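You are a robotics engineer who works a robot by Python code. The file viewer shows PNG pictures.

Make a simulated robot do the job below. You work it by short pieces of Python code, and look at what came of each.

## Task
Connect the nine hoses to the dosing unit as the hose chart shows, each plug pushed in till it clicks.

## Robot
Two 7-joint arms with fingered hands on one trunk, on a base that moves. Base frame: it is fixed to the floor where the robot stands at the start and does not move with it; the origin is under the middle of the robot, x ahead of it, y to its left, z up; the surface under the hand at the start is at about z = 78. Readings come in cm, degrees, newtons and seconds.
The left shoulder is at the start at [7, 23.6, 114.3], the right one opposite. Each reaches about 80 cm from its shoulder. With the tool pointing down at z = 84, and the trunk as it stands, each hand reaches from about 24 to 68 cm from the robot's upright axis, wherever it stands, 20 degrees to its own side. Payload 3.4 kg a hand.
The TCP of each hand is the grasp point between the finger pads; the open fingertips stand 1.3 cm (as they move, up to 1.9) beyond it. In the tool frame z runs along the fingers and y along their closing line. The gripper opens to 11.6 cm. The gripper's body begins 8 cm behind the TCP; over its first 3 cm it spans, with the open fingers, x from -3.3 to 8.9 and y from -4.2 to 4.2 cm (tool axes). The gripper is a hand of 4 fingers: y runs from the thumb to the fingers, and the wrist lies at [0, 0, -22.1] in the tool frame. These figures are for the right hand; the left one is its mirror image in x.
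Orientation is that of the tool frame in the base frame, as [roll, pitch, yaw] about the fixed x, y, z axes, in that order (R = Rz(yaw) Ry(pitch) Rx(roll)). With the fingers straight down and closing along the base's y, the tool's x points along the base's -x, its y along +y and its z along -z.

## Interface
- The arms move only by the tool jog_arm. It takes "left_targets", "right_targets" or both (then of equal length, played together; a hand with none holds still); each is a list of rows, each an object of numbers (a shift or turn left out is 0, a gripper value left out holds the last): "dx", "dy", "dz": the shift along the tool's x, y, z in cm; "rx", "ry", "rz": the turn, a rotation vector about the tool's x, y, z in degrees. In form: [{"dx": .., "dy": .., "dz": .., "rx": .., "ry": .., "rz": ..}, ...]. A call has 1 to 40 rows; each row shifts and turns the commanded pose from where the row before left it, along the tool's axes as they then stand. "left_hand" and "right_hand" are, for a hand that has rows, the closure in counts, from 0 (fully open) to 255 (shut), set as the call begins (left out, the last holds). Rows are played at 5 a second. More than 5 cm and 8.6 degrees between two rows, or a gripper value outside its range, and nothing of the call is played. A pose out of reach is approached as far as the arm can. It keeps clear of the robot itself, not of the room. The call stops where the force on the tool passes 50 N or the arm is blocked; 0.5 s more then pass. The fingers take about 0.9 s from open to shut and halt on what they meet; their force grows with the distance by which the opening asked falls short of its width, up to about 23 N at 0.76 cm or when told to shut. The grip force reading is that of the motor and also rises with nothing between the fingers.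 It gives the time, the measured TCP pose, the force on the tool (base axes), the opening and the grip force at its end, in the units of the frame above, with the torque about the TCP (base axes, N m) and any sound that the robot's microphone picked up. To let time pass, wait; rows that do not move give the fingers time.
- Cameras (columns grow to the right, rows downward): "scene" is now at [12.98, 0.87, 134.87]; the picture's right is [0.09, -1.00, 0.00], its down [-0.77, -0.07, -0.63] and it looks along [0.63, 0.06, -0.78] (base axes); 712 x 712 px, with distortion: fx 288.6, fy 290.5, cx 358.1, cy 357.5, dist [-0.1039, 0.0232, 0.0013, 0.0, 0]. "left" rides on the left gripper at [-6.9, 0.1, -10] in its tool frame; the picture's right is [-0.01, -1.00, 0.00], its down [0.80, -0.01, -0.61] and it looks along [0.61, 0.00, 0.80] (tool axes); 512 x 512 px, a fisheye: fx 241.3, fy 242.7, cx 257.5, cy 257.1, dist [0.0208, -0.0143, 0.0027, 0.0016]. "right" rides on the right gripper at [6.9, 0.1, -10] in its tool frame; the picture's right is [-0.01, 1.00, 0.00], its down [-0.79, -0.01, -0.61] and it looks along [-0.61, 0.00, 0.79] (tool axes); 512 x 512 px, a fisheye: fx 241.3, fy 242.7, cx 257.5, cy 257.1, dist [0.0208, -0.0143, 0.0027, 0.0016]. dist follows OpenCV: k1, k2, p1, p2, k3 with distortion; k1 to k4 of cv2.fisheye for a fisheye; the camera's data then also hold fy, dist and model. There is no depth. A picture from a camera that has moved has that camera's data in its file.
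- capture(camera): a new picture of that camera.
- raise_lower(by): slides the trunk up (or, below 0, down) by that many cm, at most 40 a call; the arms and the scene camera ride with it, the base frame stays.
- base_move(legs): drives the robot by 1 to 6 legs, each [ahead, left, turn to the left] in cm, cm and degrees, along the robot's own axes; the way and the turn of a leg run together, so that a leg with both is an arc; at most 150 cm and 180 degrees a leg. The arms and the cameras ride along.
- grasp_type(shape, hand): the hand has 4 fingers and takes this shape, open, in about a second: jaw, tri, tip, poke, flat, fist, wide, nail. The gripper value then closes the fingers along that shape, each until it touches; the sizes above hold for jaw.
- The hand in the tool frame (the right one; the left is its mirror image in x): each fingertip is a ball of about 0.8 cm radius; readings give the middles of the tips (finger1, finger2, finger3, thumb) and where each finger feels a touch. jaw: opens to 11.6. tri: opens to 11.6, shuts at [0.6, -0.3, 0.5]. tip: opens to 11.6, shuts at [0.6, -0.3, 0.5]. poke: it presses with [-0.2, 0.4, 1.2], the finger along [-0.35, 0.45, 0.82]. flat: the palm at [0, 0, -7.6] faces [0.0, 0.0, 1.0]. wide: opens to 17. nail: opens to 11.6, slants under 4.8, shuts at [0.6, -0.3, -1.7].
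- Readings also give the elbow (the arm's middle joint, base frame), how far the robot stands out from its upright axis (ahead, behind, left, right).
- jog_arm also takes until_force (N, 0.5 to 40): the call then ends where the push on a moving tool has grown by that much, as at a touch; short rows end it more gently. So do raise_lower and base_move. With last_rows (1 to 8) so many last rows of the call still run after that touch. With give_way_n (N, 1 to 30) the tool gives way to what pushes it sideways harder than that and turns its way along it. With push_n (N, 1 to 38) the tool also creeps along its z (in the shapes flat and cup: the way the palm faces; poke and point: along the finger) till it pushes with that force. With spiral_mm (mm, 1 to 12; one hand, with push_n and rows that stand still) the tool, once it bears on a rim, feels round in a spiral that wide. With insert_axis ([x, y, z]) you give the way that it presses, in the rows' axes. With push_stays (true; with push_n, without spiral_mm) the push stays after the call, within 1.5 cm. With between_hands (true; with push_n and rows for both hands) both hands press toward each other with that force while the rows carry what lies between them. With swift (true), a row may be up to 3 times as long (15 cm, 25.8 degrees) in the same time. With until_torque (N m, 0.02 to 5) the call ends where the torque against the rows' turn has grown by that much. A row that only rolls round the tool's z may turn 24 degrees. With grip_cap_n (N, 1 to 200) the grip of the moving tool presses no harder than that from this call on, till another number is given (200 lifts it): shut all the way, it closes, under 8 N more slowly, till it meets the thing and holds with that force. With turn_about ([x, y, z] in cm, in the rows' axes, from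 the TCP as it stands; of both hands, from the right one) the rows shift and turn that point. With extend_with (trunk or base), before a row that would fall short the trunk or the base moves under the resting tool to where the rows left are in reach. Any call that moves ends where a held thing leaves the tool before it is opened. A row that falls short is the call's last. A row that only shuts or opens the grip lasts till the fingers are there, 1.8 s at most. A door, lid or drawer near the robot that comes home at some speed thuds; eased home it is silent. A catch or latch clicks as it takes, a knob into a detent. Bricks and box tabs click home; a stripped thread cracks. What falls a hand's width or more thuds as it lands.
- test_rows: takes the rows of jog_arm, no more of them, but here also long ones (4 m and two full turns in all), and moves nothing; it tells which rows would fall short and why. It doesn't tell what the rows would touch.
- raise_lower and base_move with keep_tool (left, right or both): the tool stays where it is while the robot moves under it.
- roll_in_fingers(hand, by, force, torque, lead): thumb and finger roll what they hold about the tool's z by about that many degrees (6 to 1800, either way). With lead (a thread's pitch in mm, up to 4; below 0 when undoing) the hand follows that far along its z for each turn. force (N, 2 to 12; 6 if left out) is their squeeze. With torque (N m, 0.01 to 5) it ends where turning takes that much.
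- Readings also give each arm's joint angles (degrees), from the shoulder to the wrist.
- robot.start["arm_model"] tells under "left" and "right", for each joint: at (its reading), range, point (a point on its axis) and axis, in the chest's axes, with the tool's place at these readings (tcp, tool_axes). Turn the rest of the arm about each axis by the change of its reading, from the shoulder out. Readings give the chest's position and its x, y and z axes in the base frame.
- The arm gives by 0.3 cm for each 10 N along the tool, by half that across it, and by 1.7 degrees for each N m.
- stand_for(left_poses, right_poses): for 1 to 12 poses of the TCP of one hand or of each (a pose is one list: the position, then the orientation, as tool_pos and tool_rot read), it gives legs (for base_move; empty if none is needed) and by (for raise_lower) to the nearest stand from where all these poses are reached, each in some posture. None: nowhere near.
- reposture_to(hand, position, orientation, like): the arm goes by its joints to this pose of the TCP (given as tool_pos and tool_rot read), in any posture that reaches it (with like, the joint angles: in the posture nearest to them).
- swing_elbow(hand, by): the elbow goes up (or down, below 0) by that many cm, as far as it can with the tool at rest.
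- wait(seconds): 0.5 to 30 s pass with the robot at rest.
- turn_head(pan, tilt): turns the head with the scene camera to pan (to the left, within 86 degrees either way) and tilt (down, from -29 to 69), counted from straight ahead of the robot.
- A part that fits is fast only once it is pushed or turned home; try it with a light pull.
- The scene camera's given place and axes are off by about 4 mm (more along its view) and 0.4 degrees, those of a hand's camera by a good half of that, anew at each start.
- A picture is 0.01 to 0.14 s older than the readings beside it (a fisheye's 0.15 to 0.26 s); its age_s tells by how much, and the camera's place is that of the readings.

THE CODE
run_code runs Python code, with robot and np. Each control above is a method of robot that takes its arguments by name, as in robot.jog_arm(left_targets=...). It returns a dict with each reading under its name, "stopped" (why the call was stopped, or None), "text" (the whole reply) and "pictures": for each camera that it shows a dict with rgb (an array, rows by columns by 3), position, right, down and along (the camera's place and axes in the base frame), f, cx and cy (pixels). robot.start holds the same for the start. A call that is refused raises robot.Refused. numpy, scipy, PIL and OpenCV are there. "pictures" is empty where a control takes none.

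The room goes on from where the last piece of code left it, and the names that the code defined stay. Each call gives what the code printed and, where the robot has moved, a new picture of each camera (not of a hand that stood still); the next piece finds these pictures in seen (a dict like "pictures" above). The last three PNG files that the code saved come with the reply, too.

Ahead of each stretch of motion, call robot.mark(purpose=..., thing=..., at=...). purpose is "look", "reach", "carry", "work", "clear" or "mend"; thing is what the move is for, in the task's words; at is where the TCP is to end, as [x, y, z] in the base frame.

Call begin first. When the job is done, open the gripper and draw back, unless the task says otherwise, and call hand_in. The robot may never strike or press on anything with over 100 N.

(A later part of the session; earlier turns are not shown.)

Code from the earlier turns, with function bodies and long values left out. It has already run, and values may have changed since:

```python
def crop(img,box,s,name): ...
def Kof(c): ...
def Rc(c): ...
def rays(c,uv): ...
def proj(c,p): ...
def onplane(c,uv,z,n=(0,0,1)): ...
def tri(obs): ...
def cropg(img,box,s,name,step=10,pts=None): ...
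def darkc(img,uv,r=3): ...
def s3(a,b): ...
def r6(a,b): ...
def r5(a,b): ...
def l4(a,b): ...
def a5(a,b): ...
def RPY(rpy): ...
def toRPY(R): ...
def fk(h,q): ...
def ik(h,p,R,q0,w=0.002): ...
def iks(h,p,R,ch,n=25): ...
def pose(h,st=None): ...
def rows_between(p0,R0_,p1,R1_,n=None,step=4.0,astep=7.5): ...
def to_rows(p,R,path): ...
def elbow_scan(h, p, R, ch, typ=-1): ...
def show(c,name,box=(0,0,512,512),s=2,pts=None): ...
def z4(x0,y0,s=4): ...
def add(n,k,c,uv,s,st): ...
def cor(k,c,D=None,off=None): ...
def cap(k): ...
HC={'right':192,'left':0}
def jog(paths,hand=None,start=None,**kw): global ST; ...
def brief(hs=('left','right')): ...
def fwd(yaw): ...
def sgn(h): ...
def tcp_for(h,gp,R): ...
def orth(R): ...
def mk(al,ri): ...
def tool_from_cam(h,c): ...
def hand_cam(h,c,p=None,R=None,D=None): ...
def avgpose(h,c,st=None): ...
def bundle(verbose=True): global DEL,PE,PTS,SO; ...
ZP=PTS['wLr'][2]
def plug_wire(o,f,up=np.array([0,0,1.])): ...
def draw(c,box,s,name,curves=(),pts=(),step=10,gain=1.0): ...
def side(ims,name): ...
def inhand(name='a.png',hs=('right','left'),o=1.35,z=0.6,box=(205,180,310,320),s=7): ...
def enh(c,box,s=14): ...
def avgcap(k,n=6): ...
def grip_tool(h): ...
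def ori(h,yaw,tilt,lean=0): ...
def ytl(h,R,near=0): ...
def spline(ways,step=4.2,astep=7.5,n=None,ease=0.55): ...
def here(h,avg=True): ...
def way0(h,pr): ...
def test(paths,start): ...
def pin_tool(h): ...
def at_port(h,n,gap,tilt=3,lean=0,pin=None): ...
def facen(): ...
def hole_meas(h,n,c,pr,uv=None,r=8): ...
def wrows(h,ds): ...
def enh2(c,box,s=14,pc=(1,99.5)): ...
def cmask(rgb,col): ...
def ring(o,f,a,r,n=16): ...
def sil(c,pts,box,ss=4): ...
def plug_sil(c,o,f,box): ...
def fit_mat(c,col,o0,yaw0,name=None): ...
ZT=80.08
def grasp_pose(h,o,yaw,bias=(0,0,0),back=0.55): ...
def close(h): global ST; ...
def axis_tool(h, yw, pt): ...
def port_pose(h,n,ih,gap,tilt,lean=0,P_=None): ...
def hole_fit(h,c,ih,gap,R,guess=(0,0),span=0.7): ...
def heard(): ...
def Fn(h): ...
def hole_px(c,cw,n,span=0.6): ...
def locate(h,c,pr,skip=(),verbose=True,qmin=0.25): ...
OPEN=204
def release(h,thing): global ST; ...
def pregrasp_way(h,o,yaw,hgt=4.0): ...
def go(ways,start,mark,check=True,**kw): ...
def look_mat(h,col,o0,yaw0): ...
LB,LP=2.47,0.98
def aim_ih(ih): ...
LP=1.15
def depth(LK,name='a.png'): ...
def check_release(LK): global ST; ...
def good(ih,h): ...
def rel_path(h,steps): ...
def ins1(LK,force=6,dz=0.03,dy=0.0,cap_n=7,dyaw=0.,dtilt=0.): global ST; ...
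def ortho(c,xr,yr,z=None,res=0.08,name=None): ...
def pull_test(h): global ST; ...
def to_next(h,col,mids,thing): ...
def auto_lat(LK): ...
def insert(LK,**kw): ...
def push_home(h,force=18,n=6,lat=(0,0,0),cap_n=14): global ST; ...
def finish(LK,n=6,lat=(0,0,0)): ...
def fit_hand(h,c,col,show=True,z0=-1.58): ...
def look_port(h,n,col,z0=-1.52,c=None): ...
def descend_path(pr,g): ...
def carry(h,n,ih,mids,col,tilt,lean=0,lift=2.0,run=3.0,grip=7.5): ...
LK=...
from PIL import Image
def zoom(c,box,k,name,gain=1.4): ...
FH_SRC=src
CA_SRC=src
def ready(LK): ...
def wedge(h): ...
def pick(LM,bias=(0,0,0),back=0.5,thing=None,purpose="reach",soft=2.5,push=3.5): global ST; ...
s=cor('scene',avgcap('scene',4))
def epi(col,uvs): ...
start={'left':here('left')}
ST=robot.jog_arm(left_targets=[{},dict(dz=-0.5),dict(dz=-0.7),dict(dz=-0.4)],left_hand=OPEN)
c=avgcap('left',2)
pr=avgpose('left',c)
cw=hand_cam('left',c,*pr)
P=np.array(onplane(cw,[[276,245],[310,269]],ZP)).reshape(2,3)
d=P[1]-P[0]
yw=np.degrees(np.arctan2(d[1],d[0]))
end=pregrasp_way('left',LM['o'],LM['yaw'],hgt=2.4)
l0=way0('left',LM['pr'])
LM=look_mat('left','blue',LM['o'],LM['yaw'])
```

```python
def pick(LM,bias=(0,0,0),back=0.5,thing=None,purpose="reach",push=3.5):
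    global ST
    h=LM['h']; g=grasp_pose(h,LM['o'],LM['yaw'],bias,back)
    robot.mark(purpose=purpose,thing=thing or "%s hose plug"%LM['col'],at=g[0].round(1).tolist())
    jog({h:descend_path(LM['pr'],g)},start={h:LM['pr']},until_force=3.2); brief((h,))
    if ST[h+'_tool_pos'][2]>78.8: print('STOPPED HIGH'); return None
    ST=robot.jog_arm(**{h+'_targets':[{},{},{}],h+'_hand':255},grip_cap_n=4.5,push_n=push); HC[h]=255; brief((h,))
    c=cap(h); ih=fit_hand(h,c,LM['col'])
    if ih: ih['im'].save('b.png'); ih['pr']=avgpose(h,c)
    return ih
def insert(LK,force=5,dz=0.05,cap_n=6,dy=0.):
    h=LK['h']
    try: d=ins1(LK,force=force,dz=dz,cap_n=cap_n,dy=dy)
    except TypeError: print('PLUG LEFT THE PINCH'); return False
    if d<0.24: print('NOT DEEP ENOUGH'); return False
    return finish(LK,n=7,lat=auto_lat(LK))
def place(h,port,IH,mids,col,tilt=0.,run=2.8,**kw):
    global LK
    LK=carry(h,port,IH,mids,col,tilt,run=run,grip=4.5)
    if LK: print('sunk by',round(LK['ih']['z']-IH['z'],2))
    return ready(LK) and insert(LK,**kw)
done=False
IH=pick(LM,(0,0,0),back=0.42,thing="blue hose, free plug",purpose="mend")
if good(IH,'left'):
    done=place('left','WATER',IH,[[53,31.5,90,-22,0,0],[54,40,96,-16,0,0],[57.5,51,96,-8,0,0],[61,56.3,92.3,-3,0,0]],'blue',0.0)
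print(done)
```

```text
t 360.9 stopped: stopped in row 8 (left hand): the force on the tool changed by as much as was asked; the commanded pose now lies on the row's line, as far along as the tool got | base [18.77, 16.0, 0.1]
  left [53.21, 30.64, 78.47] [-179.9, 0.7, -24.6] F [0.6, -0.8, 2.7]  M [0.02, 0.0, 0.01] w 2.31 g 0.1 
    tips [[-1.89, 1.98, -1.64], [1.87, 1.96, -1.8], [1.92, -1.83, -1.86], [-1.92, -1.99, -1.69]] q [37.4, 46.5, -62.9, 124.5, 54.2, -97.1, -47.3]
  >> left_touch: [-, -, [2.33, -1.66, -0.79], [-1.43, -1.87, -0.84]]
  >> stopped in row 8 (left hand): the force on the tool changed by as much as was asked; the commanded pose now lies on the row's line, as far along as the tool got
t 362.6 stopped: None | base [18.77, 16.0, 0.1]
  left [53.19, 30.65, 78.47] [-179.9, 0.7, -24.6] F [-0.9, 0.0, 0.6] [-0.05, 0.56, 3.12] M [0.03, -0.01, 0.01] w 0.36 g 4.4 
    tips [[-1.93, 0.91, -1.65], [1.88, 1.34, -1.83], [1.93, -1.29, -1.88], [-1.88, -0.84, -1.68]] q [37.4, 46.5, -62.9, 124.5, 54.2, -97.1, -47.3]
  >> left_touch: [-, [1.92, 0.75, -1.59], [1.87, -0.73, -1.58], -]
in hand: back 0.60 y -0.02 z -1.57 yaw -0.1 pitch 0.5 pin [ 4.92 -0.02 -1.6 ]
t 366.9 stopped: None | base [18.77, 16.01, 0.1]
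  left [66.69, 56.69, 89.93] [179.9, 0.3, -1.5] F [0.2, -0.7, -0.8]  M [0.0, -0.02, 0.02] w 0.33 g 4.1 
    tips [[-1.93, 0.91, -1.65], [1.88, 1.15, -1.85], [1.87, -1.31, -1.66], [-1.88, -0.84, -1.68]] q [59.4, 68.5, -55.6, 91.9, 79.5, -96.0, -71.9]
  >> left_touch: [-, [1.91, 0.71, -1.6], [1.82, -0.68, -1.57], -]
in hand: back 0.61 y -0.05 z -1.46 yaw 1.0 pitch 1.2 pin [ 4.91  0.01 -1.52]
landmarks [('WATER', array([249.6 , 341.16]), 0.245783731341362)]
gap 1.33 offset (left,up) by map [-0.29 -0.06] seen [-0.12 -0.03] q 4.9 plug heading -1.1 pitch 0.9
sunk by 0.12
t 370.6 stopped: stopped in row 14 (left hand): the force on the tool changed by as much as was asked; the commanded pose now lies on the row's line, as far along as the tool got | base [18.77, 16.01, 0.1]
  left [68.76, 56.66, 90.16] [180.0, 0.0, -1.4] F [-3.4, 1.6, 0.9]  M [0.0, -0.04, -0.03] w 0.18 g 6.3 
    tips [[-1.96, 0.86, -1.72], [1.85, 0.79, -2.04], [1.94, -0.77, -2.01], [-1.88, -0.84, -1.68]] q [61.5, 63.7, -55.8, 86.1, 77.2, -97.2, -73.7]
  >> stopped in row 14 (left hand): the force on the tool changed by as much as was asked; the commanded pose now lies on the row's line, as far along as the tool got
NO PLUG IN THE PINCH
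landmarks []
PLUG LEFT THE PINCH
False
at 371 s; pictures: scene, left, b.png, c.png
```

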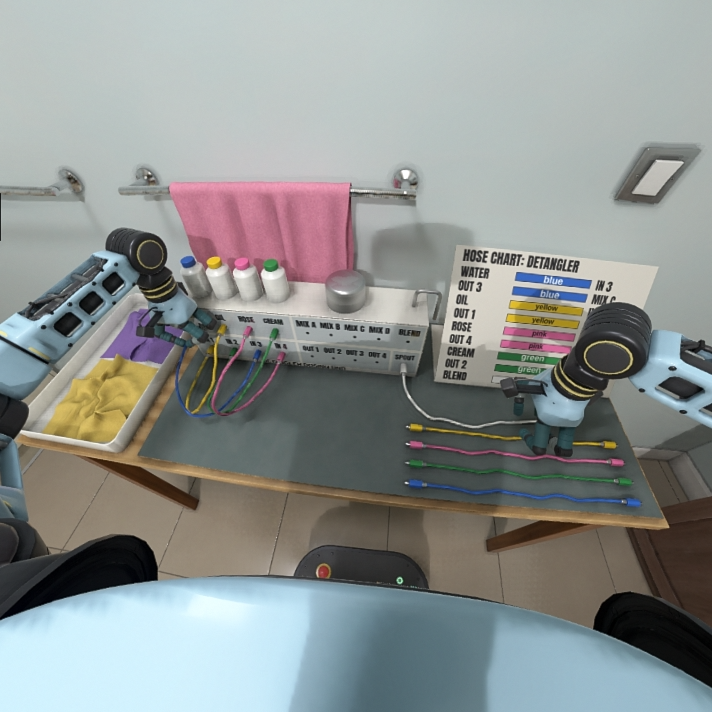

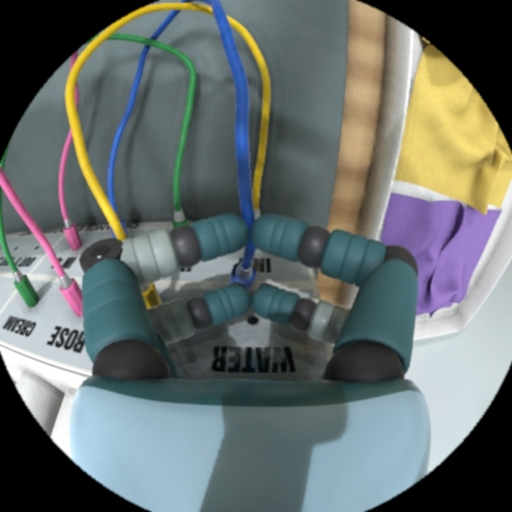

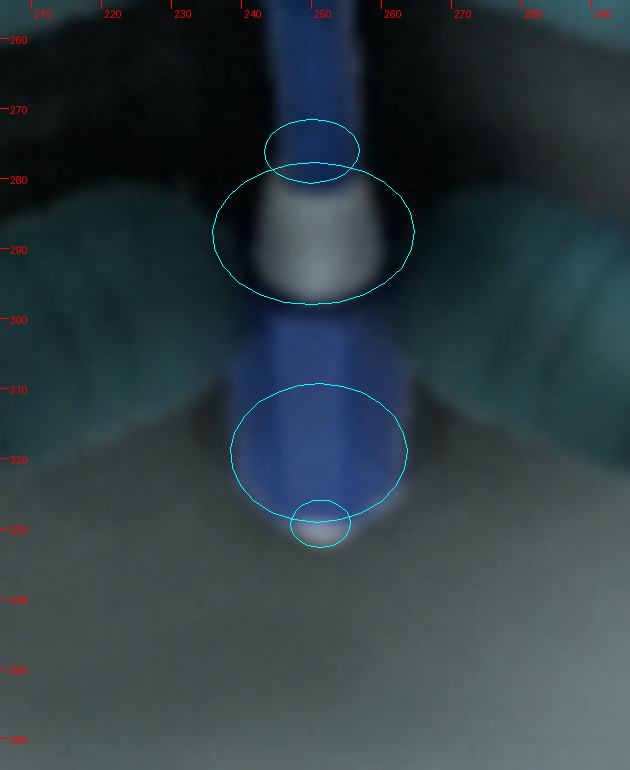

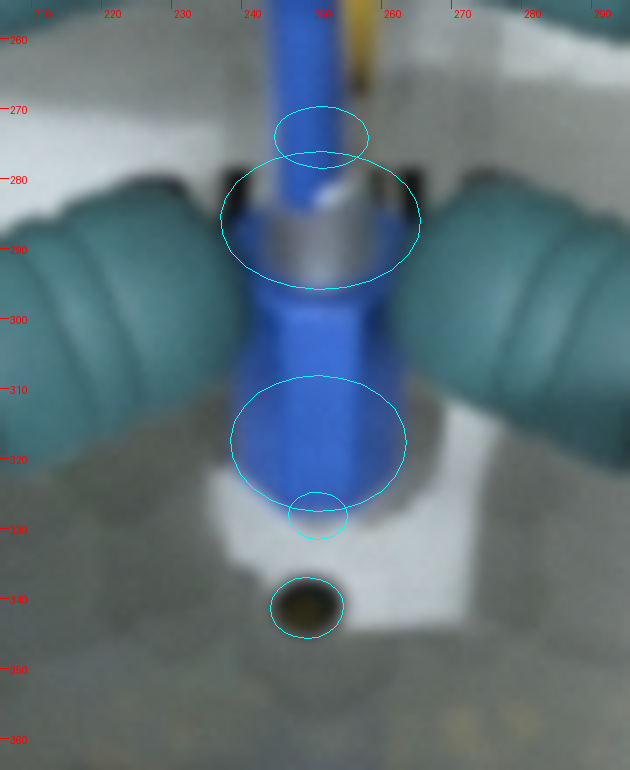

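```python
c=avgcap('left',6); pr0=avgpose('left',c); cw=hand_cam('left',c,*pr0)
print(pr0[0],ytl('left',pr0[1]))
W=[]
for n in ['OIL','ROSE','CREAM','IN1','IN2','IN3','IN4']:
    k=n if n in PTS else n[:2]+' '+n[2:]
    W+=plug_wire(PTS[k]-LB*facen(),facen())
draw(cw,(0,190,200,340),6,'a.png',W,gain=1.3)
draw(cw,(180,190,330,390),6,'b.png',W,[PTS['WATER']],gain=1.5)
print(list(PTS))
```

```text
[68.83 56.61 90.07] [-1.42 -0.06 -0.01]
['BLEND', 'CREAM', 'IN 1', 'IN 2', 'IN 3', 'IN 4', 'MIX A', 'MIX B', 'MIX C', 'MIX D', 'OIL', 'OUT 1', 'OUT 2', 'OUT 3', 'OUT 4', 'ROSE', 'SPOUT', 'WATER', 'bLl', 'bLr', 'bRl', 'bRr', 'gLl', 'gLr', 'gRl', 'gRr', 'pLl', 'pLr', 'pRl', 'pRr', 'wLl', 'wLr', 'yLl', 'yLr', 'yRl', 'yRr']
at 371 s; pictures: a.png, b.png
```

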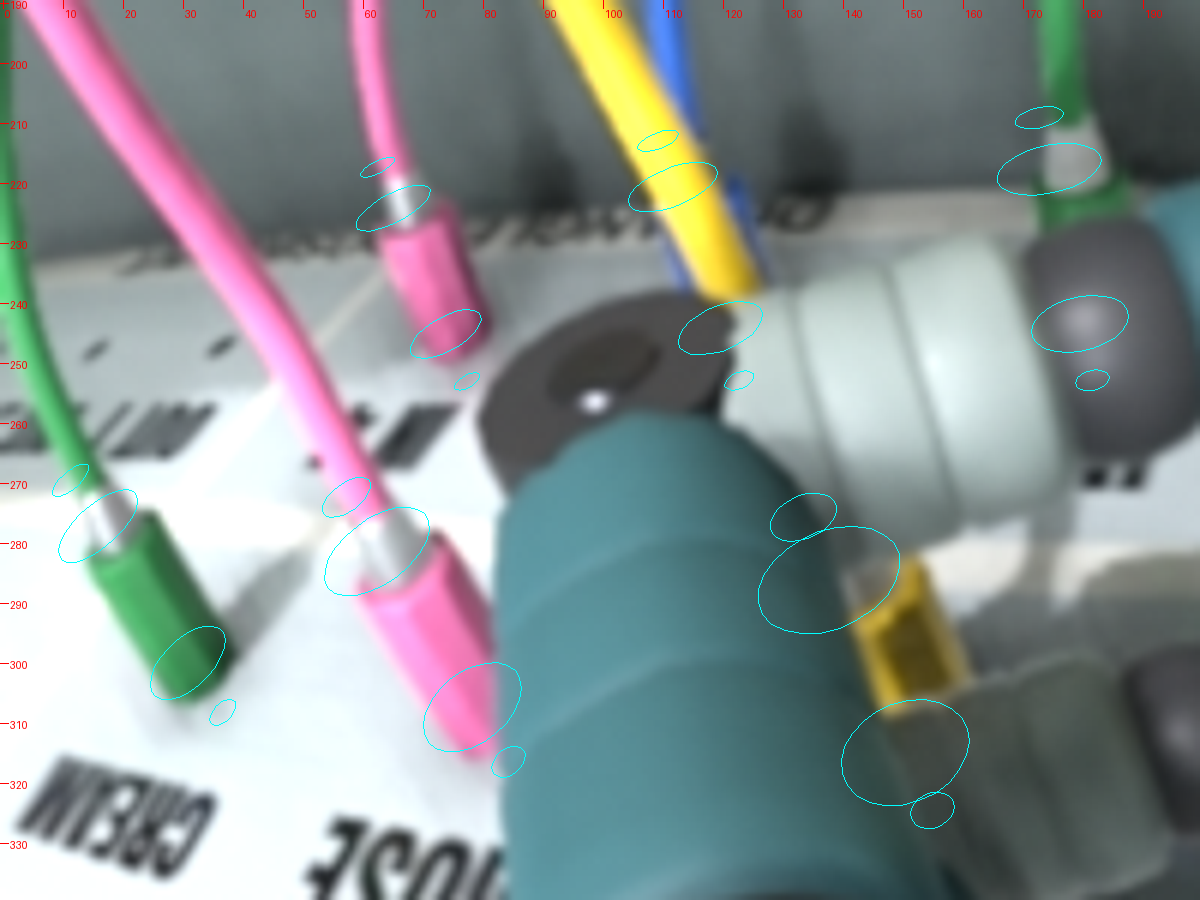

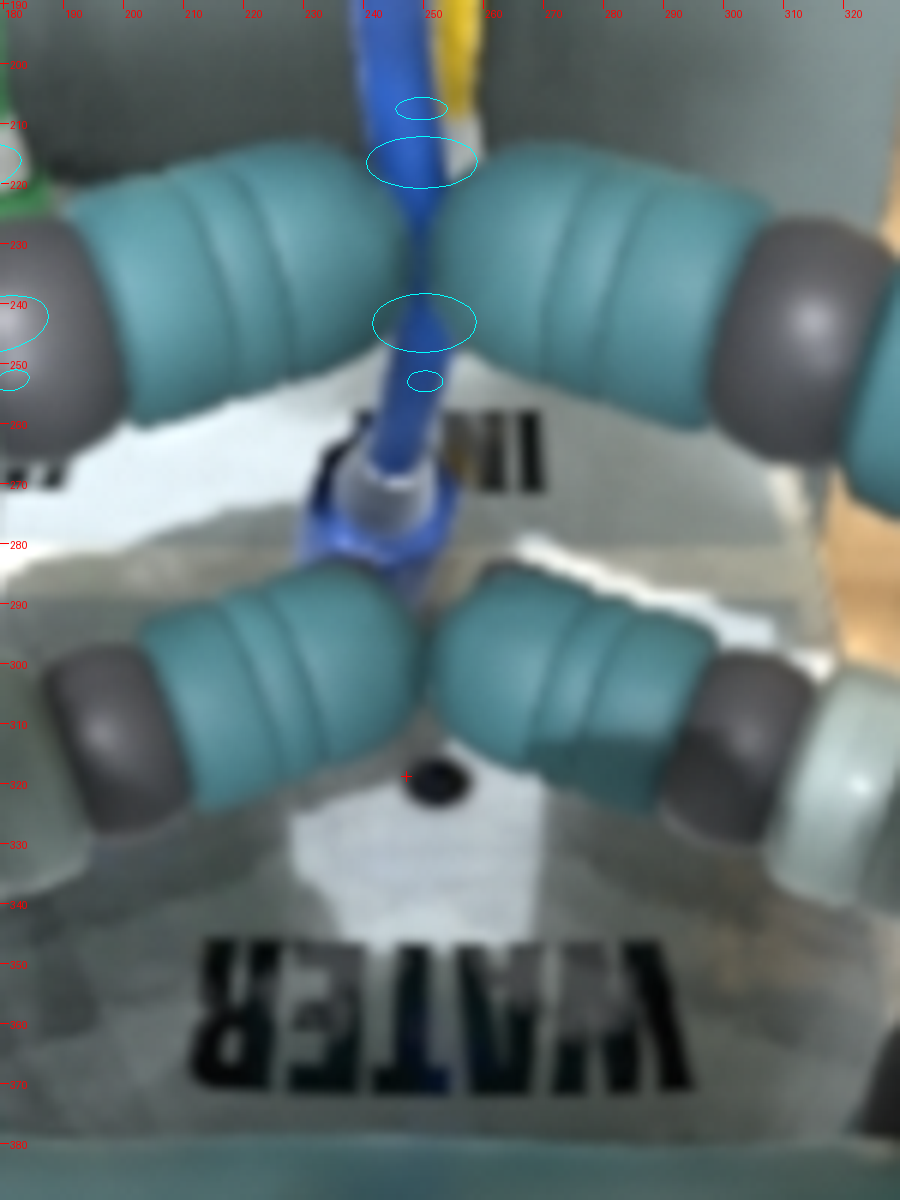

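```python
start={'left':here('left')}; l0=way0('left',start['left'])
go({'left':[l0,[64.5,56.7,91,-2,0,0],[58.5,54,96,-12,0,0],[52.5,44,96,-40,0,0],[52,35,89,-58,0,0],[53.6,31.6,82.6,-62,-1,0],[52.6,33.6,79.9,-62,-1,0]]},start,dict(purpose="mend",thing="blue hose, free plug",at=[52.6,33.6,79.9]))
ST=robot.jog_arm(left_targets=[{},dict(dz=-0.4),dict(dz=-0.6),dict(dz=-0.3)],left_hand=OPEN); HC['left']=OPEN
brief(('left',))
c=avgcap('left',2); draw(c,(170,190,330,350),6,'b.png',gain=1.5)
```

```text
t 375.5 stopped: None | base [18.77, 16.0, 0.1]
  left [52.48, 33.5, 79.86] [180.0, 1.0, -62.4] F [-0.2, -0.2, -0.9]  M [0.02, -0.03, 0.02] w 0.04 g 6.0 
    tips [[-1.96, 0.86, -1.72], [1.85, 0.79, -2.04], [1.88, -0.77, -2.05], [-1.9, -0.73, -1.66]] q [48.3, 55.8, -72.1, 129.0, 61.6, -91.4, -82.8]
t 377.5 stopped: None | base [18.77, 16.01, 0.1]
  left [52.7, 33.36, 81.04] [179.9, 1.1, -62.4] F [0.5, 0.0, -0.2]  M [-0.01, -0.02, 0.03] w 2.36 g 0.1 
    tips [[-1.98, 2.0, -1.67], [1.84, 2.01, -1.67], [1.96, -2.03, -1.64], [-1.94, -2.03, -1.72]] q [49.4, 55.9, -71.0, 130.0, 63.4, -93.0, -82.4]
at 378 s; pictures: scene, left, b.png
```

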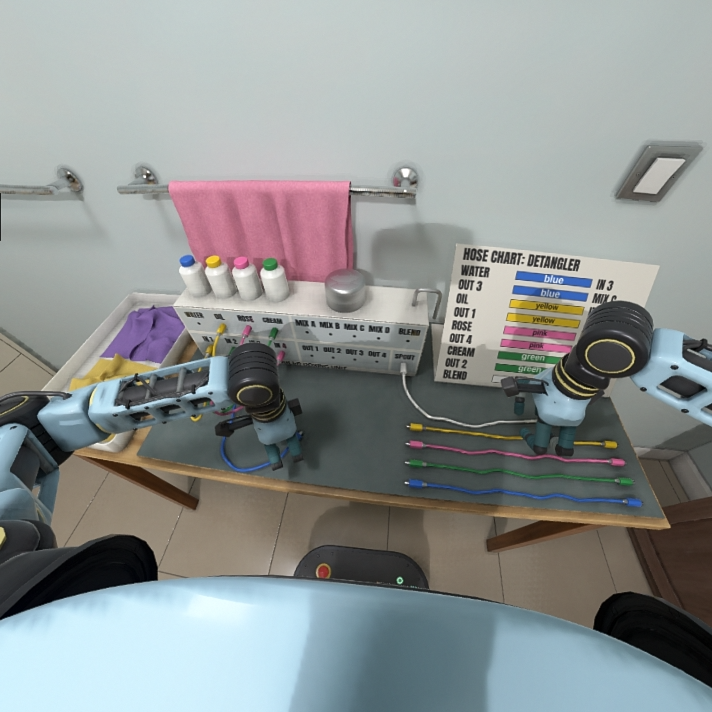

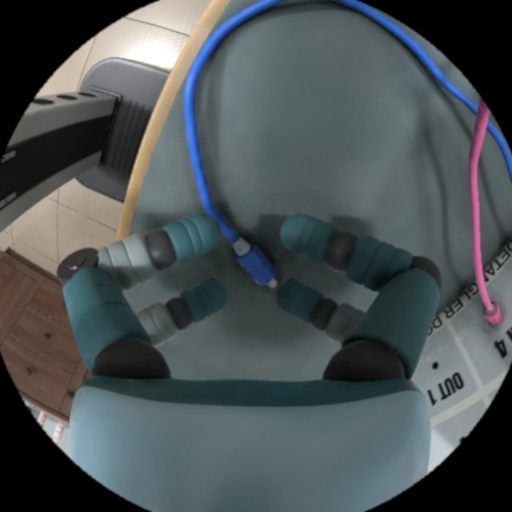

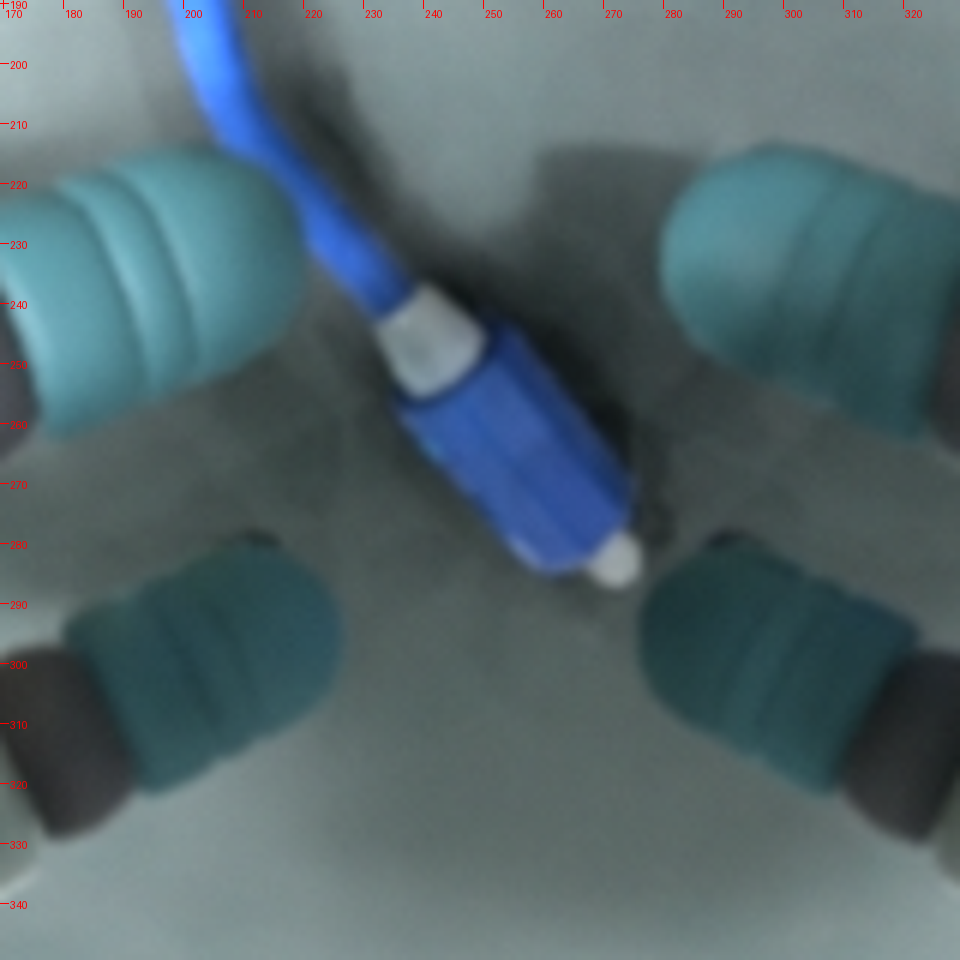

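```python
GT=-2.2
def grasp_pose(h,o,yaw,bias=(0,0,0),back=0.55):
    R=ori(h,yaw,GT); gp=np.array([o[0],o[1],ZT])+back*fwd(yaw)+np.array(bias,float)
    return tcp_for(h,gp,R),R
def pregrasp_way(h,o,yaw,hgt=4.0):
    g=grasp_pose(h,o,yaw); return list(g[0]+[0,0,hgt])+[yaw,GT,0]
def touchdz(h,n=5):
    out=[]
    for i in range(n):
        r=robot.capture(camera=h); t=r.get(h+'_fingertips'); T=r.get(h+'_touch')
        if i==0 and t is None: print(list(r)); return
        out.append((t,T))
    return out
pr=avgpose('left',c); cw=hand_cam('left',c,*pr)
P=np.array(onplane(cw,[[245,250],[272,283]],ZP)).reshape(2,3); d=P[1]-P[0]; yw=np.degrees(np.arctan2(d[1],d[0]))
LM=look_mat('left','blue',P[0],yw)
end=pregrasp_way('left',LM['o'],LM['yaw'],hgt=2.0); l0=way0('left',LM['pr'])
go({'left':[l0,end]},{'left':LM['pr']},dict(purpose="mend",thing="blue hose, free plug",at=[float(a) for a in np.round(end[:3],1)]))
LM=look_mat('left','blue',LM['o'],LM['yaw'])
print(touchdz('left',1))
```

```text
plug [52.65 32.45 80.09] -27.5 score -2.82 vs expected [-0.09 -0.02]
t 379.5 stopped: None | base [18.77, 16.01, 0.1]
  left [51.23, 33.07, 80.67] [-179.9, 2.2, -27.2] F [0.1, -0.8, 0.6]  M [0.01, -0.01, 0.02] w 2.36 g 0.0 
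    tips [[-1.98, 2.0, -1.67], [1.84, 2.01, -1.67], [1.96, -2.03, -1.64], [-1.94, -2.03, -1.72]] q [44.7, 54.7, -67.9, 130.7, 62.0, -95.1, -47.0]
plug [52.39 32.29 80.09] -28.0 score -2.59 vs expected [-0.26 -0.16]
['stopped', 'text', 'taken', 'pictures']
None
at 379 s; pictures: scene, left, a.png
```

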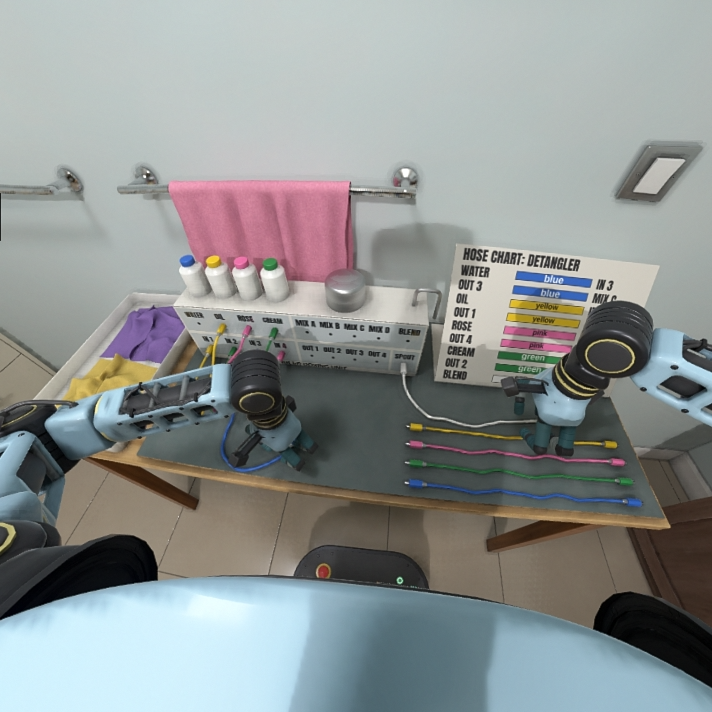

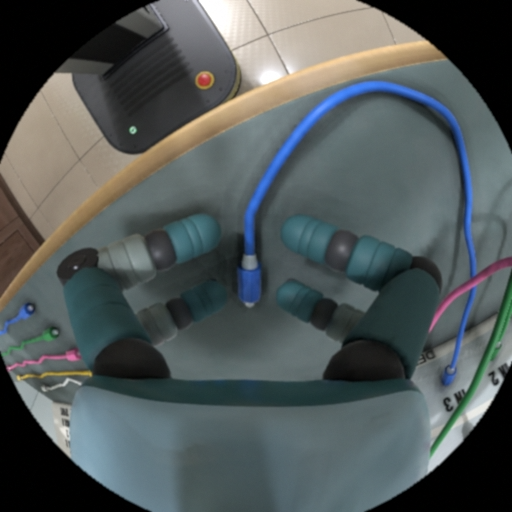

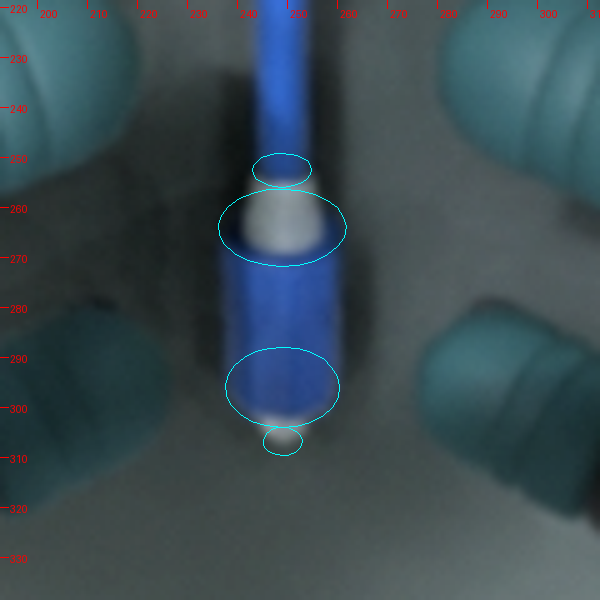

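```python
import re
def theta(h):
    L=[l for l in ST['text'].split('\n') if l.startswith(h+'_touch')]
    if not L: return None
    T=eval(re.sub(r'-(?=[,\]])','None',L[0].split(':',1)[1])); t=np.array(ST[h+'_fingertips']); i1,i2=FRONT[h]; out=[]
    for i in (i1,i2):
        if T[i] is not None:
            d=np.array(T[i])-t[i]; out.append(np.degrees(np.arctan2(d[2],abs(d[1]))))
    return np.round(out,0)
FRONT={'left':(1,2),'right':(1,2)}
exec(FH_SRC.replace("((v[4]-.05)/.2)**2/2","((v[4]-.15)/.2)**2/2"))
def aim_ih(ih):
    d=dict(ih); f=axis_tool(ih['h'],ih['yaw'],1.2); d['pin']=np.array([1.9*sgn(ih['h']),ih['y'],-1.52])+f*(LB+LP-ih['back']); return d
def pick(LM,bias=(0,0,0),back=0.5,thing=None,purpose="reach",push=5,capn=3.7):
    global ST
    h=LM['h']; g=grasp_pose(h,LM['o'],LM['yaw'],bias,back)
    robot.mark(purpose=purpose,thing=thing or "%s hose plug"%LM['col'],at=g[0].round(1).tolist())
    jog({h:descend_path(LM['pr'],g)},start={h:LM['pr']},until_force=3.5); brief((h,))
    if ST[h+'_tool_pos'][2]>78.85: print('STOPPED HIGH'); return None
    ST=robot.jog_arm(**{h+'_targets':[{},{},{}],h+'_hand':255},grip_cap_n=5,push_n=push); HC[h]=255; brief((h,)); th1=theta(h)
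    ST=robot.jog_arm(**{h+'_targets':[{}]},grip_cap_n=capn); brief((h,)); th2=theta(h); print('theta',th1,th2)
    c=cap(h); ih=fit_hand(h,c,LM['col'])
    if ih: ih['im'].save('b.png'); ih['pr']=avgpose(h,c); ih['th']=np.mean([a for t in (th1,th2) if t is not None for a in t if a<50] or [99])
    return ih
def ins1(LK,force=3,dz=0.05,dy=0.0,cap_n=None):
    global ST
    h=LK['h']; n_=facen(); lat=LK['lat']+[0,dy,dz]; gap=LK['gap']
    a=max(0.3,gap-0.42)
    ds=np.cumsum([lat*0.65+n_*a*0.48,lat*0.35+n_*a*0.52,n_*0.3,n_*0.22]+[n_*0.15]*7,0)
    p,R=pose(h); path=[(p+d,R) for d in ds]
    robot.mark(purpose="work",thing="%s hose plug into %s"%(LK['col'],LK['n']),at=(LK['pr'][0]+lat+n_*(gap+1.0)).round(1).tolist())
    jog({h:path},until_force=force,**({'grip_cap_n':cap_n} if cap_n else {}))
    brief((h,)); print('theta',theta(h)); return depth(LK)
def insert(LK,force=3,dz=0.05,cap_n=None,dy=0.,dmin=0.22):
    try: d=ins1(LK,force=force,dz=dz,cap_n=cap_n,dy=dy)
    except TypeError: print('PLUG LEFT THE PINCH'); return False
    if d<dmin: print('NOT DEEP ENOUGH'); return False
    return finish(LK,n=7,lat=auto_lat(LK))
exec(CA_SRC.replace(",grip_cap_n=grip)",",**({'grip_cap_n':grip} if grip else {}))"))
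def place(h,port,IH,mids,col,tilt=-0.8,run=2.8,**kw):
    global LK
    LK=carry(h,port,IH,mids,col,tilt,run=run,grip=None)
    if LK: print('sunk by',round(LK['ih']['z']-IH['z'],2),'theta',theta(h))
    return ready(LK) and insert(LK,**kw)
done=False
IH=pick(LM,(0,0,0),back=0.45,thing="blue hose, free plug",purpose="mend")
if good(IH,'left') and IH['th']<15.5:
    done=place('left','WATER',IH,[[51.5,34,90,-24,0,0],[53.5,41.5,96,-16,0,0],[57.5,51.5,96,-8,0,0],[61,56.3,92.3,-3,-0.5,0]],'blue')
print(done)
```

```text
t 381.8 stopped: stopped in row 8 (left hand): the force on the tool changed by as much as was asked; the commanded pose now lies on the row's line, as far along as the tool got | base [18.77, 16.01, 0.1]
  left [51.1, 33.06, 78.41] [-180.0, 2.2, -27.7] F [1.3, 0.4, 1.7]  M [-0.02, -0.02, 0.02] w 2.34 g 0.1 
    tips [[-1.98, 2.0, -1.67], [1.85, 1.97, -1.82], [1.87, -1.86, -1.77], [-1.94, -2.03, -1.72]] q [42.7, 54.4, -69.7, 128.9, 58.9, -92.5, -48.4]
  >> left_touch: [-, [2.27, 1.68, -0.86], -, -]
  >> stopped in row 8 (left hand): the force on the tool changed by as much as was asked; the commanded pose now lies on the row's line, as far along as the tool got
t 384.1 stopped: None | base [18.77, 16.01, 0.1]
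  left [51.15, 33.11, 78.35] [179.9, 2.2, -27.7] F [-0.3, 0.7, 4.6] [0.15, 0.93, 4.51] M [-0.08, -0.07, -0.03] w 0.2 g 4.9 
    tips [[-1.9, 0.77, -1.7], [1.9, 1.25, -1.82], [1.86, -1.17, -1.77], [-1.87, -0.7, -1.78]] q [42.6, 54.4, -69.8, 128.9, 58.7, -92.3, -48.4]
  >> left_touch: [-, [1.82, 0.75, -1.59], [2.06, -0.71, -1.5], [-1.58, -0.21, -1.13]]
t 384.9 stopped: None | base [18.77, 16.01, 0.1]
  left [51.14, 33.09, 78.38] [179.9, 2.2, -27.7] F [0.6, -0.3, 5.8] [-0.09, 0.93, 4.67] M [-0.05, -0.07, 0.0] w 0.17 g 3.8 
    tips [[-1.9, 0.77, -1.7], [1.9, 1.25, -1.82], [1.86, -1.17, -1.77], [-1.87, -0.7, -1.78]] q [42.6, 54.4, -69.8, 128.9, 58.7, -92.3, -48.3]
  >> left_touch: [-, [1.9, 0.68, -1.57], [1.98, -0.66, -1.47], -]
theta [25. 30.] [24. 30.]
in hand: back 0.55 y 0.01 z -1.58 yaw 0.9 pitch 2.9 pin [ 4.96  0.06 -1.74]
False
at 385 s; pictures: scene, left, b.png
```

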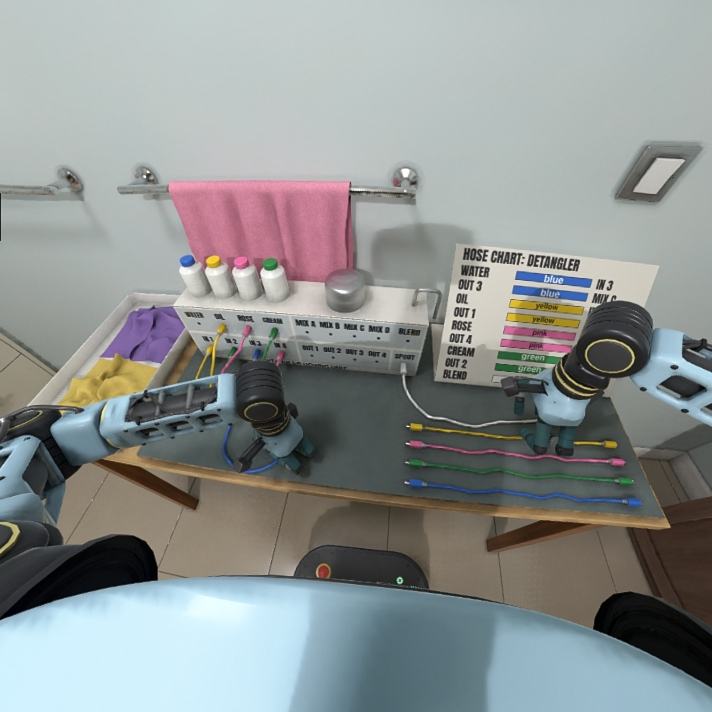

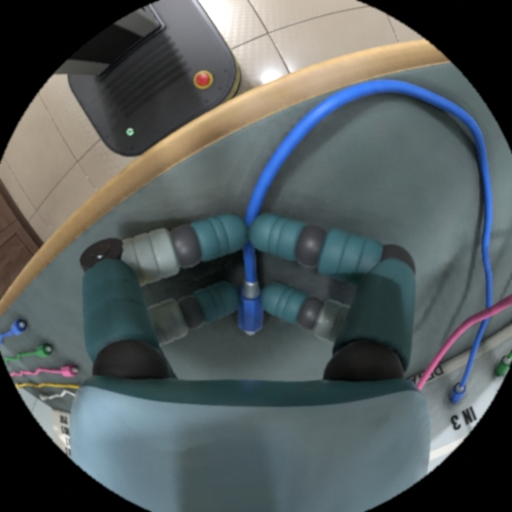

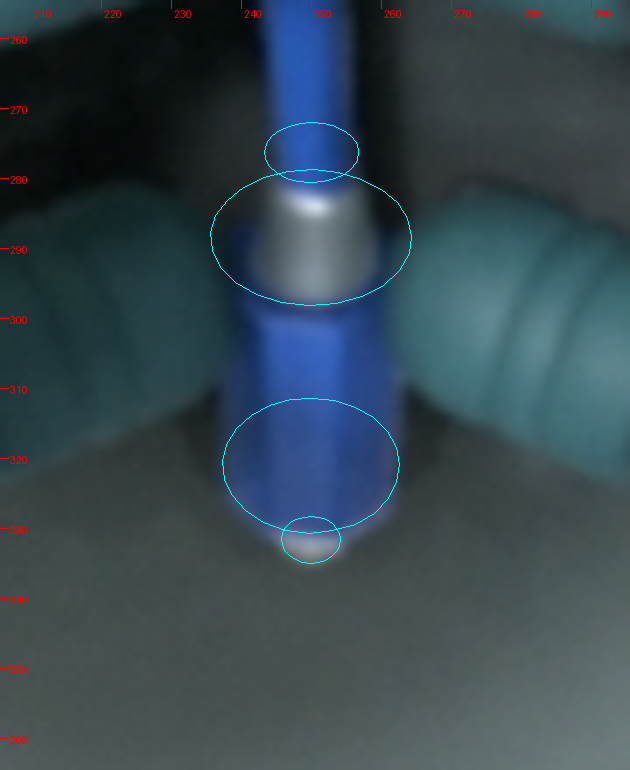

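```python
robot.mark(purpose="mend",thing="blue hose, free plug: test lift",at=[51.1,33.1,79.1])
ST=robot.jog_arm(left_targets=wrows('left',[[0,0,0.4],[0,0,0.35]]))
log=[(ST['time_s'],theta('left'),np.array(ST['left_fingertips'])[1:3].ravel(),cap('left'))]
for i in range(6):
    ST=robot.wait(seconds=0.8); log.append((ST['time_s'],theta('left'),np.array(ST['left_fingertips'])[1:3].ravel(),cap('left')))
ST=robot.jog_arm(left_targets=wrows('left',[[0,0,-0.35],[0,0,-0.3]]),until_force=3); brief(('left',))
ims=[]
for t,th,tp,cc in log:
    ih=fit_hand('left',cc,'blue',show=False,z0=-1.52,ref=IH); print(t,th,tp)
    ims.append(np.array(draw(hand_cam('left',cc),(230,265,272,345),5,None,gain=1.5)))
Image.fromarray(np.hstack(ims)).save('a.png')
```

```text
t 392.3 stopped: stopped in row 2 (left hand): the force on the tool changed by as much as was asked; the commanded pose now lies on the row's line, as far along as the tool got | base [18.77, 16.01, 0.1]
  left [51.18, 33.14, 78.4] [180.0, 2.3, -27.7] F [-0.1, 1.2, 2.1]  M [-0.01, -0.05, 0.03] w 0.16 g 3.6 
    tips [[-1.9, 0.77, -1.7], [1.83, 1.37, -1.79], [1.93, -1.27, -1.7], [-1.87, -0.7, -1.78]] q [42.7, 54.4, -69.6, 129.0, 58.9, -92.5, -48.3]
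  >> left_touch: [-, [1.89, 0.71, -1.59], [1.93, -0.59, -1.54], -]
  >> stopped in row 2 (left hand): the force on the tool changed by as much as was asked; the commanded pose now lies on the row's line, as far along as the tool got
in hand: back 0.55 y 0.02 z -1.42 yaw 0.8 pitch 1.9 pin [ 4.96  0.07 -1.52]
385.9 [10.  6.] [ 1.82  1.35 -1.66  1.93 -1.27 -1.7 ]
in hand: back 0.55 y 0.03 z -1.41 yaw 0.6 pitch 1.6 pin [ 4.97  0.06 -1.5 ]
386.9 [22. 15.] [ 1.82  1.35 -1.66  1.93 -1.27 -1.7 ]
in hand: back 0.56 y 0.02 z -1.41 yaw 0.9 pitch 1.6 pin [ 4.96  0.07 -1.5 ]
387.7 [14. 18.] [ 1.82  1.35 -1.66  1.93 -1.27 -1.7 ]
in hand: back 0.55 y 0.02 z -1.40 yaw 0.9 pitch 1.6 pin [ 4.97  0.07 -1.49]
388.5 [12. 15.] [ 1.82  1.35 -1.66  1.93 -1.27 -1.7 ]
in hand: back 0.56 y 0.02 z -1.41 yaw 1.0 pitch 1.7 pin [ 4.96  0.07 -1.5 ]
389.3 [15. 14.] [ 1.82  1.35 -1.66  1.93 -1.27 -1.7 ]
in hand: back 0.55 y 0.02 z -1.41 yaw 0.9 pitch 1.5 pin [ 4.96  0.07 -1.49]
390.1 [14. 13.] [ 1.82  1.35 -1.66  1.93 -1.27 -1.7 ]
in hand: back 0.56 y 0.02 z -1.39 yaw 1.1 pitch 1.5 pin [ 4.96  0.08 -1.48]
390.9 [12. 22.] [ 1.82  1.35 -1.66  1.93 -1.27 -1.7 ]
at 392 s; pictures: scene, a.png
```

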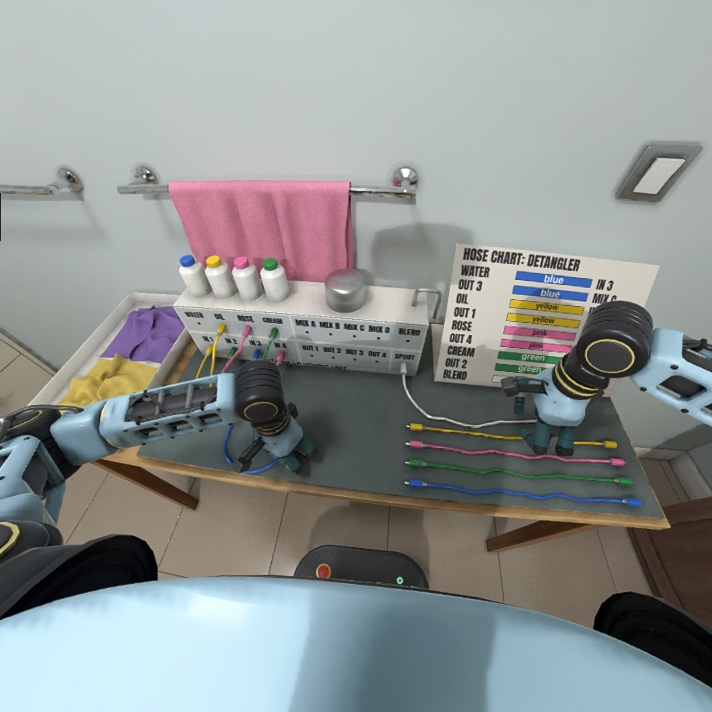

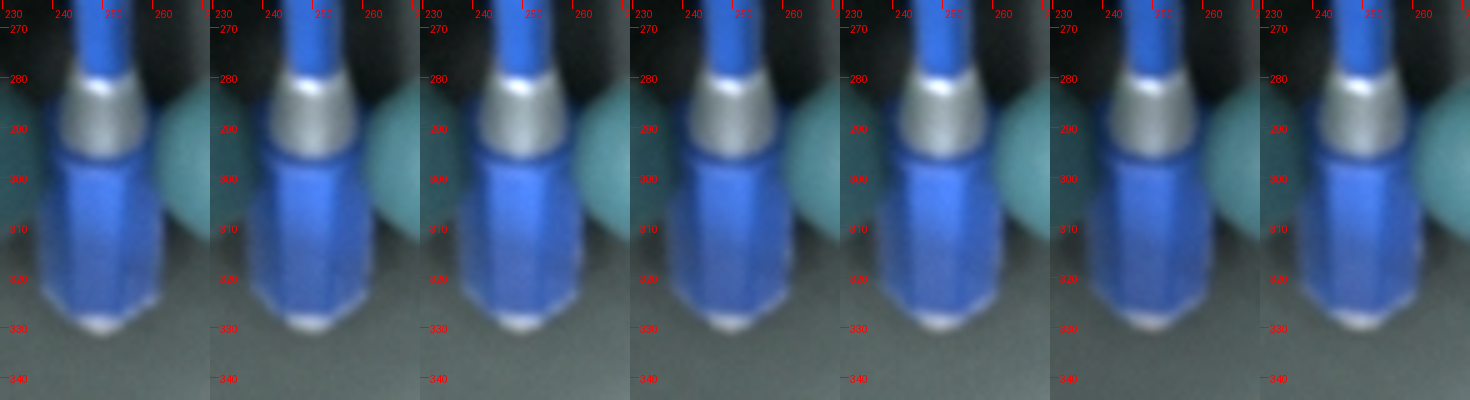

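```python
robot.mark(purpose="mend",thing="blue hose, free plug: test lift",at=[51.1,33.1,79.1])
ST=robot.jog_arm(left_targets=wrows('left',[[0,0,0.4],[0,0,0.3]]))
def snap(tag): log.append((tag,ST['time_s'],ST['left_finger_force'],theta('left'),np.array(ST['left_fingertips'])[:,1:].ravel(),cap('left')))
log=[]; snap(3.7)
ST=robot.jog_arm(left_targets=[{}],grip_cap_n=7); snap(7)
for i in range(3): ST=robot.wait(seconds=0.7); snap(7)
ST=robot.jog_arm(left_targets=[{}],grip_cap_n=3.7); snap(3.7)
ST=robot.wait(seconds=0.5); snap(3.7)
ims=[]
for tag,t,ff,th,tp,cc in log:
    print(tag,t,ff,th,tp); ih=fit_hand('left',cc,'blue',show=False,z0=-1.45,ref=IH)
    ims.append(np.array(draw(hand_cam('left',cc),(230,265,272,345),5,None,gain=1.5)))
Image.fromarray(np.hstack(ims)).save('a.png')
```

```text
3.7 393.1 3.8 [13.  5.] [ 0.77 -1.7   1.28 -1.78 -1.27 -1.7  -0.7  -1.78]
in hand: back 0.56 y 0.02 z -1.42 yaw 0.6 pitch 1.7 pin [ 4.96  0.06 -1.51]
7 393.7 7.4 [20. 12.] [ 0.77 -1.7   1.28 -1.78 -1.27 -1.7  -0.7  -1.78]
in hand: back 0.55 y 0.02 z -1.39 yaw 1.1 pitch 1.5 pin [ 4.96  0.08 -1.47]
7 394.4 7.1 [21.  4.] [ 0.77 -1.7   1.27 -1.79 -1.27 -1.7  -0.7  -1.78]
in hand: back 0.55 y 0.01 z -1.40 yaw 0.9 pitch 1.5 pin [ 4.97  0.06 -1.48]
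7 395.1 7.3 [17. 11.] [ 0.77 -1.7   1.27 -1.79 -1.27 -1.7  -0.7  -1.78]
in hand: back 0.55 y 0.01 z -1.40 yaw 0.8 pitch 1.5 pin [ 4.96  0.06 -1.48]
7 395.8 7.5 [19.  8.] [ 0.77 -1.7   1.27 -1.79 -1.27 -1.7  -0.7  -1.78]
in hand: back 0.55 y 0.01 z -1.41 yaw 0.9 pitch 1.6 pin [ 4.96  0.06 -1.49]
3.7 396.5 4.3 [18. 15.] [ 0.91 -1.71  1.28 -1.7  -1.27 -1.7  -0.7  -1.78]
in hand: back 0.55 y 0.01 z -1.39 yaw 1.1 pitch 1.4 pin [ 4.97  0.07 -1.47]
3.7 397.0 3.8 [20. 19.] [ 0.91 -1.71  1.28 -1.7  -1.27 -1.7  -0.7  -1.78]
in hand: back 0.56 y 0.03 z -1.36 yaw 0.8 pitch 1.4 pin [ 4.96  0.07 -1.44]
at 397 s; pictures: scene, left, a.png
```

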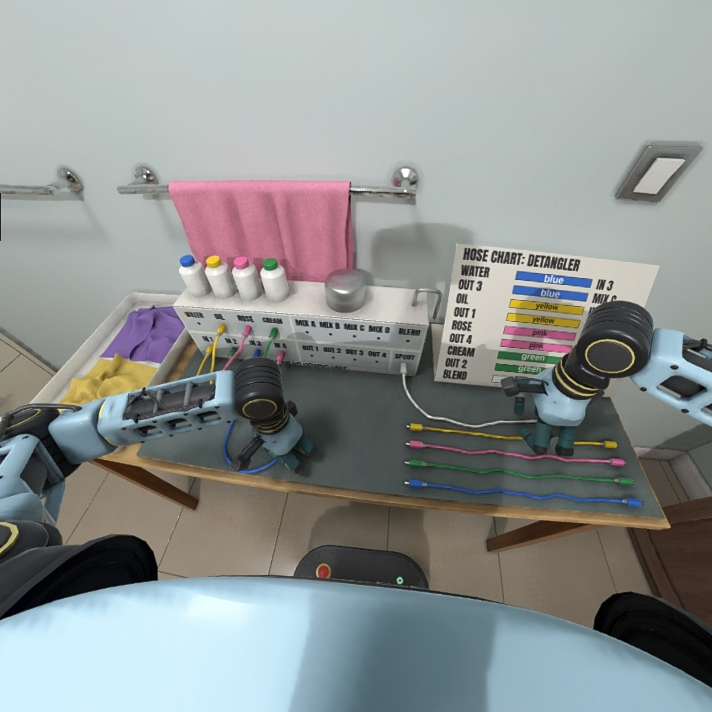

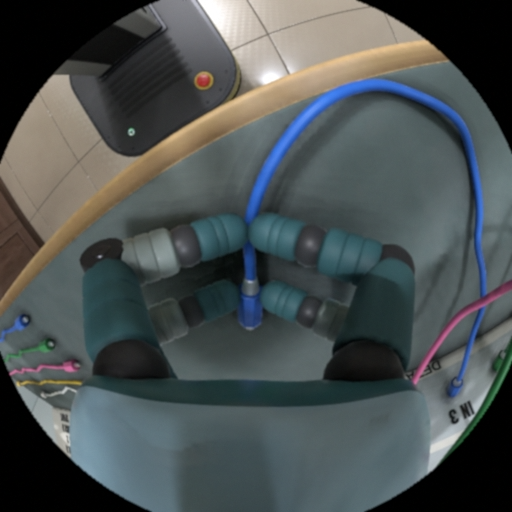

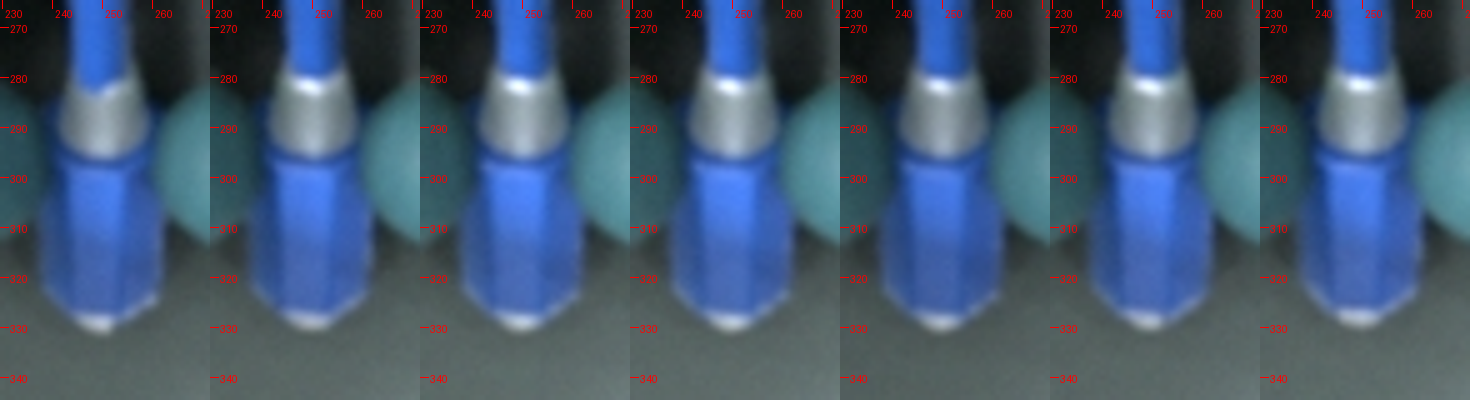

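```python
IH2=dict(IH); IH2['pr']=None
LK=carry('left','WATER',IH2,[[51.5,34,90,-24,0,0],[53.5,41.5,96,-16,0,0],[57.5,51.5,96,-8,0,0],[61,56.3,92.3,-3,-0.5,0]],'blue',-0.8,run=2.8,grip=8)
print('theta',theta('left'))
c=avgcap('left',3); cw=hand_cam('left',c,*LK['pr'])
W=[]
for k in ['OIL','ROSE','CREAM','IN 1','IN 2','IN 3','IN 4']: W+=plug_wire(PTS[k]-LB*facen(),facen())
draw(cw,(0,200,300,370),4,'a.png',W,[PTS[k] for k in ['WATER','OUT 1','OUT 2','OUT 3','MIX A','MIX B']],gain=1.3)
```

```text
t 400.9 stopped: None | base [18.77, 16.0, 0.1]
  left [66.87, 56.61, 90.01] [179.6, 1.1, -0.9] F [0.6, -0.1, -0.2]  M [-0.02, -0.01, -0.01] w 0.02 g 8.2 
    tips [[-1.9, 0.81, -1.72], [1.82, 1.21, -1.83], [1.93, -1.27, -1.7], [-1.87, -0.7, -1.78]] q [56.7, 66.7, -50.6, 90.8, 78.1, -99.1, -72.0]
  >> left_touch: [-, [1.89, 0.69, -1.58], [1.79, -0.64, -1.57], -]
in hand: back 0.56 y -0.03 z -1.35 yaw 2.5 pitch 1.7 pin [ 4.96  0.1  -1.44]
landmarks [('WATER', array([249.4 , 343.16]), 0.24432101845741272)]
gap 1.13 offset (left,up) by map [-0.17  0.04] seen [-0.01  0.3 ] q 4.9 plug heading -2.0 pitch 0.6
theta [26. 12.]
at 401 s; pictures: scene, left, c.png, a.png
```

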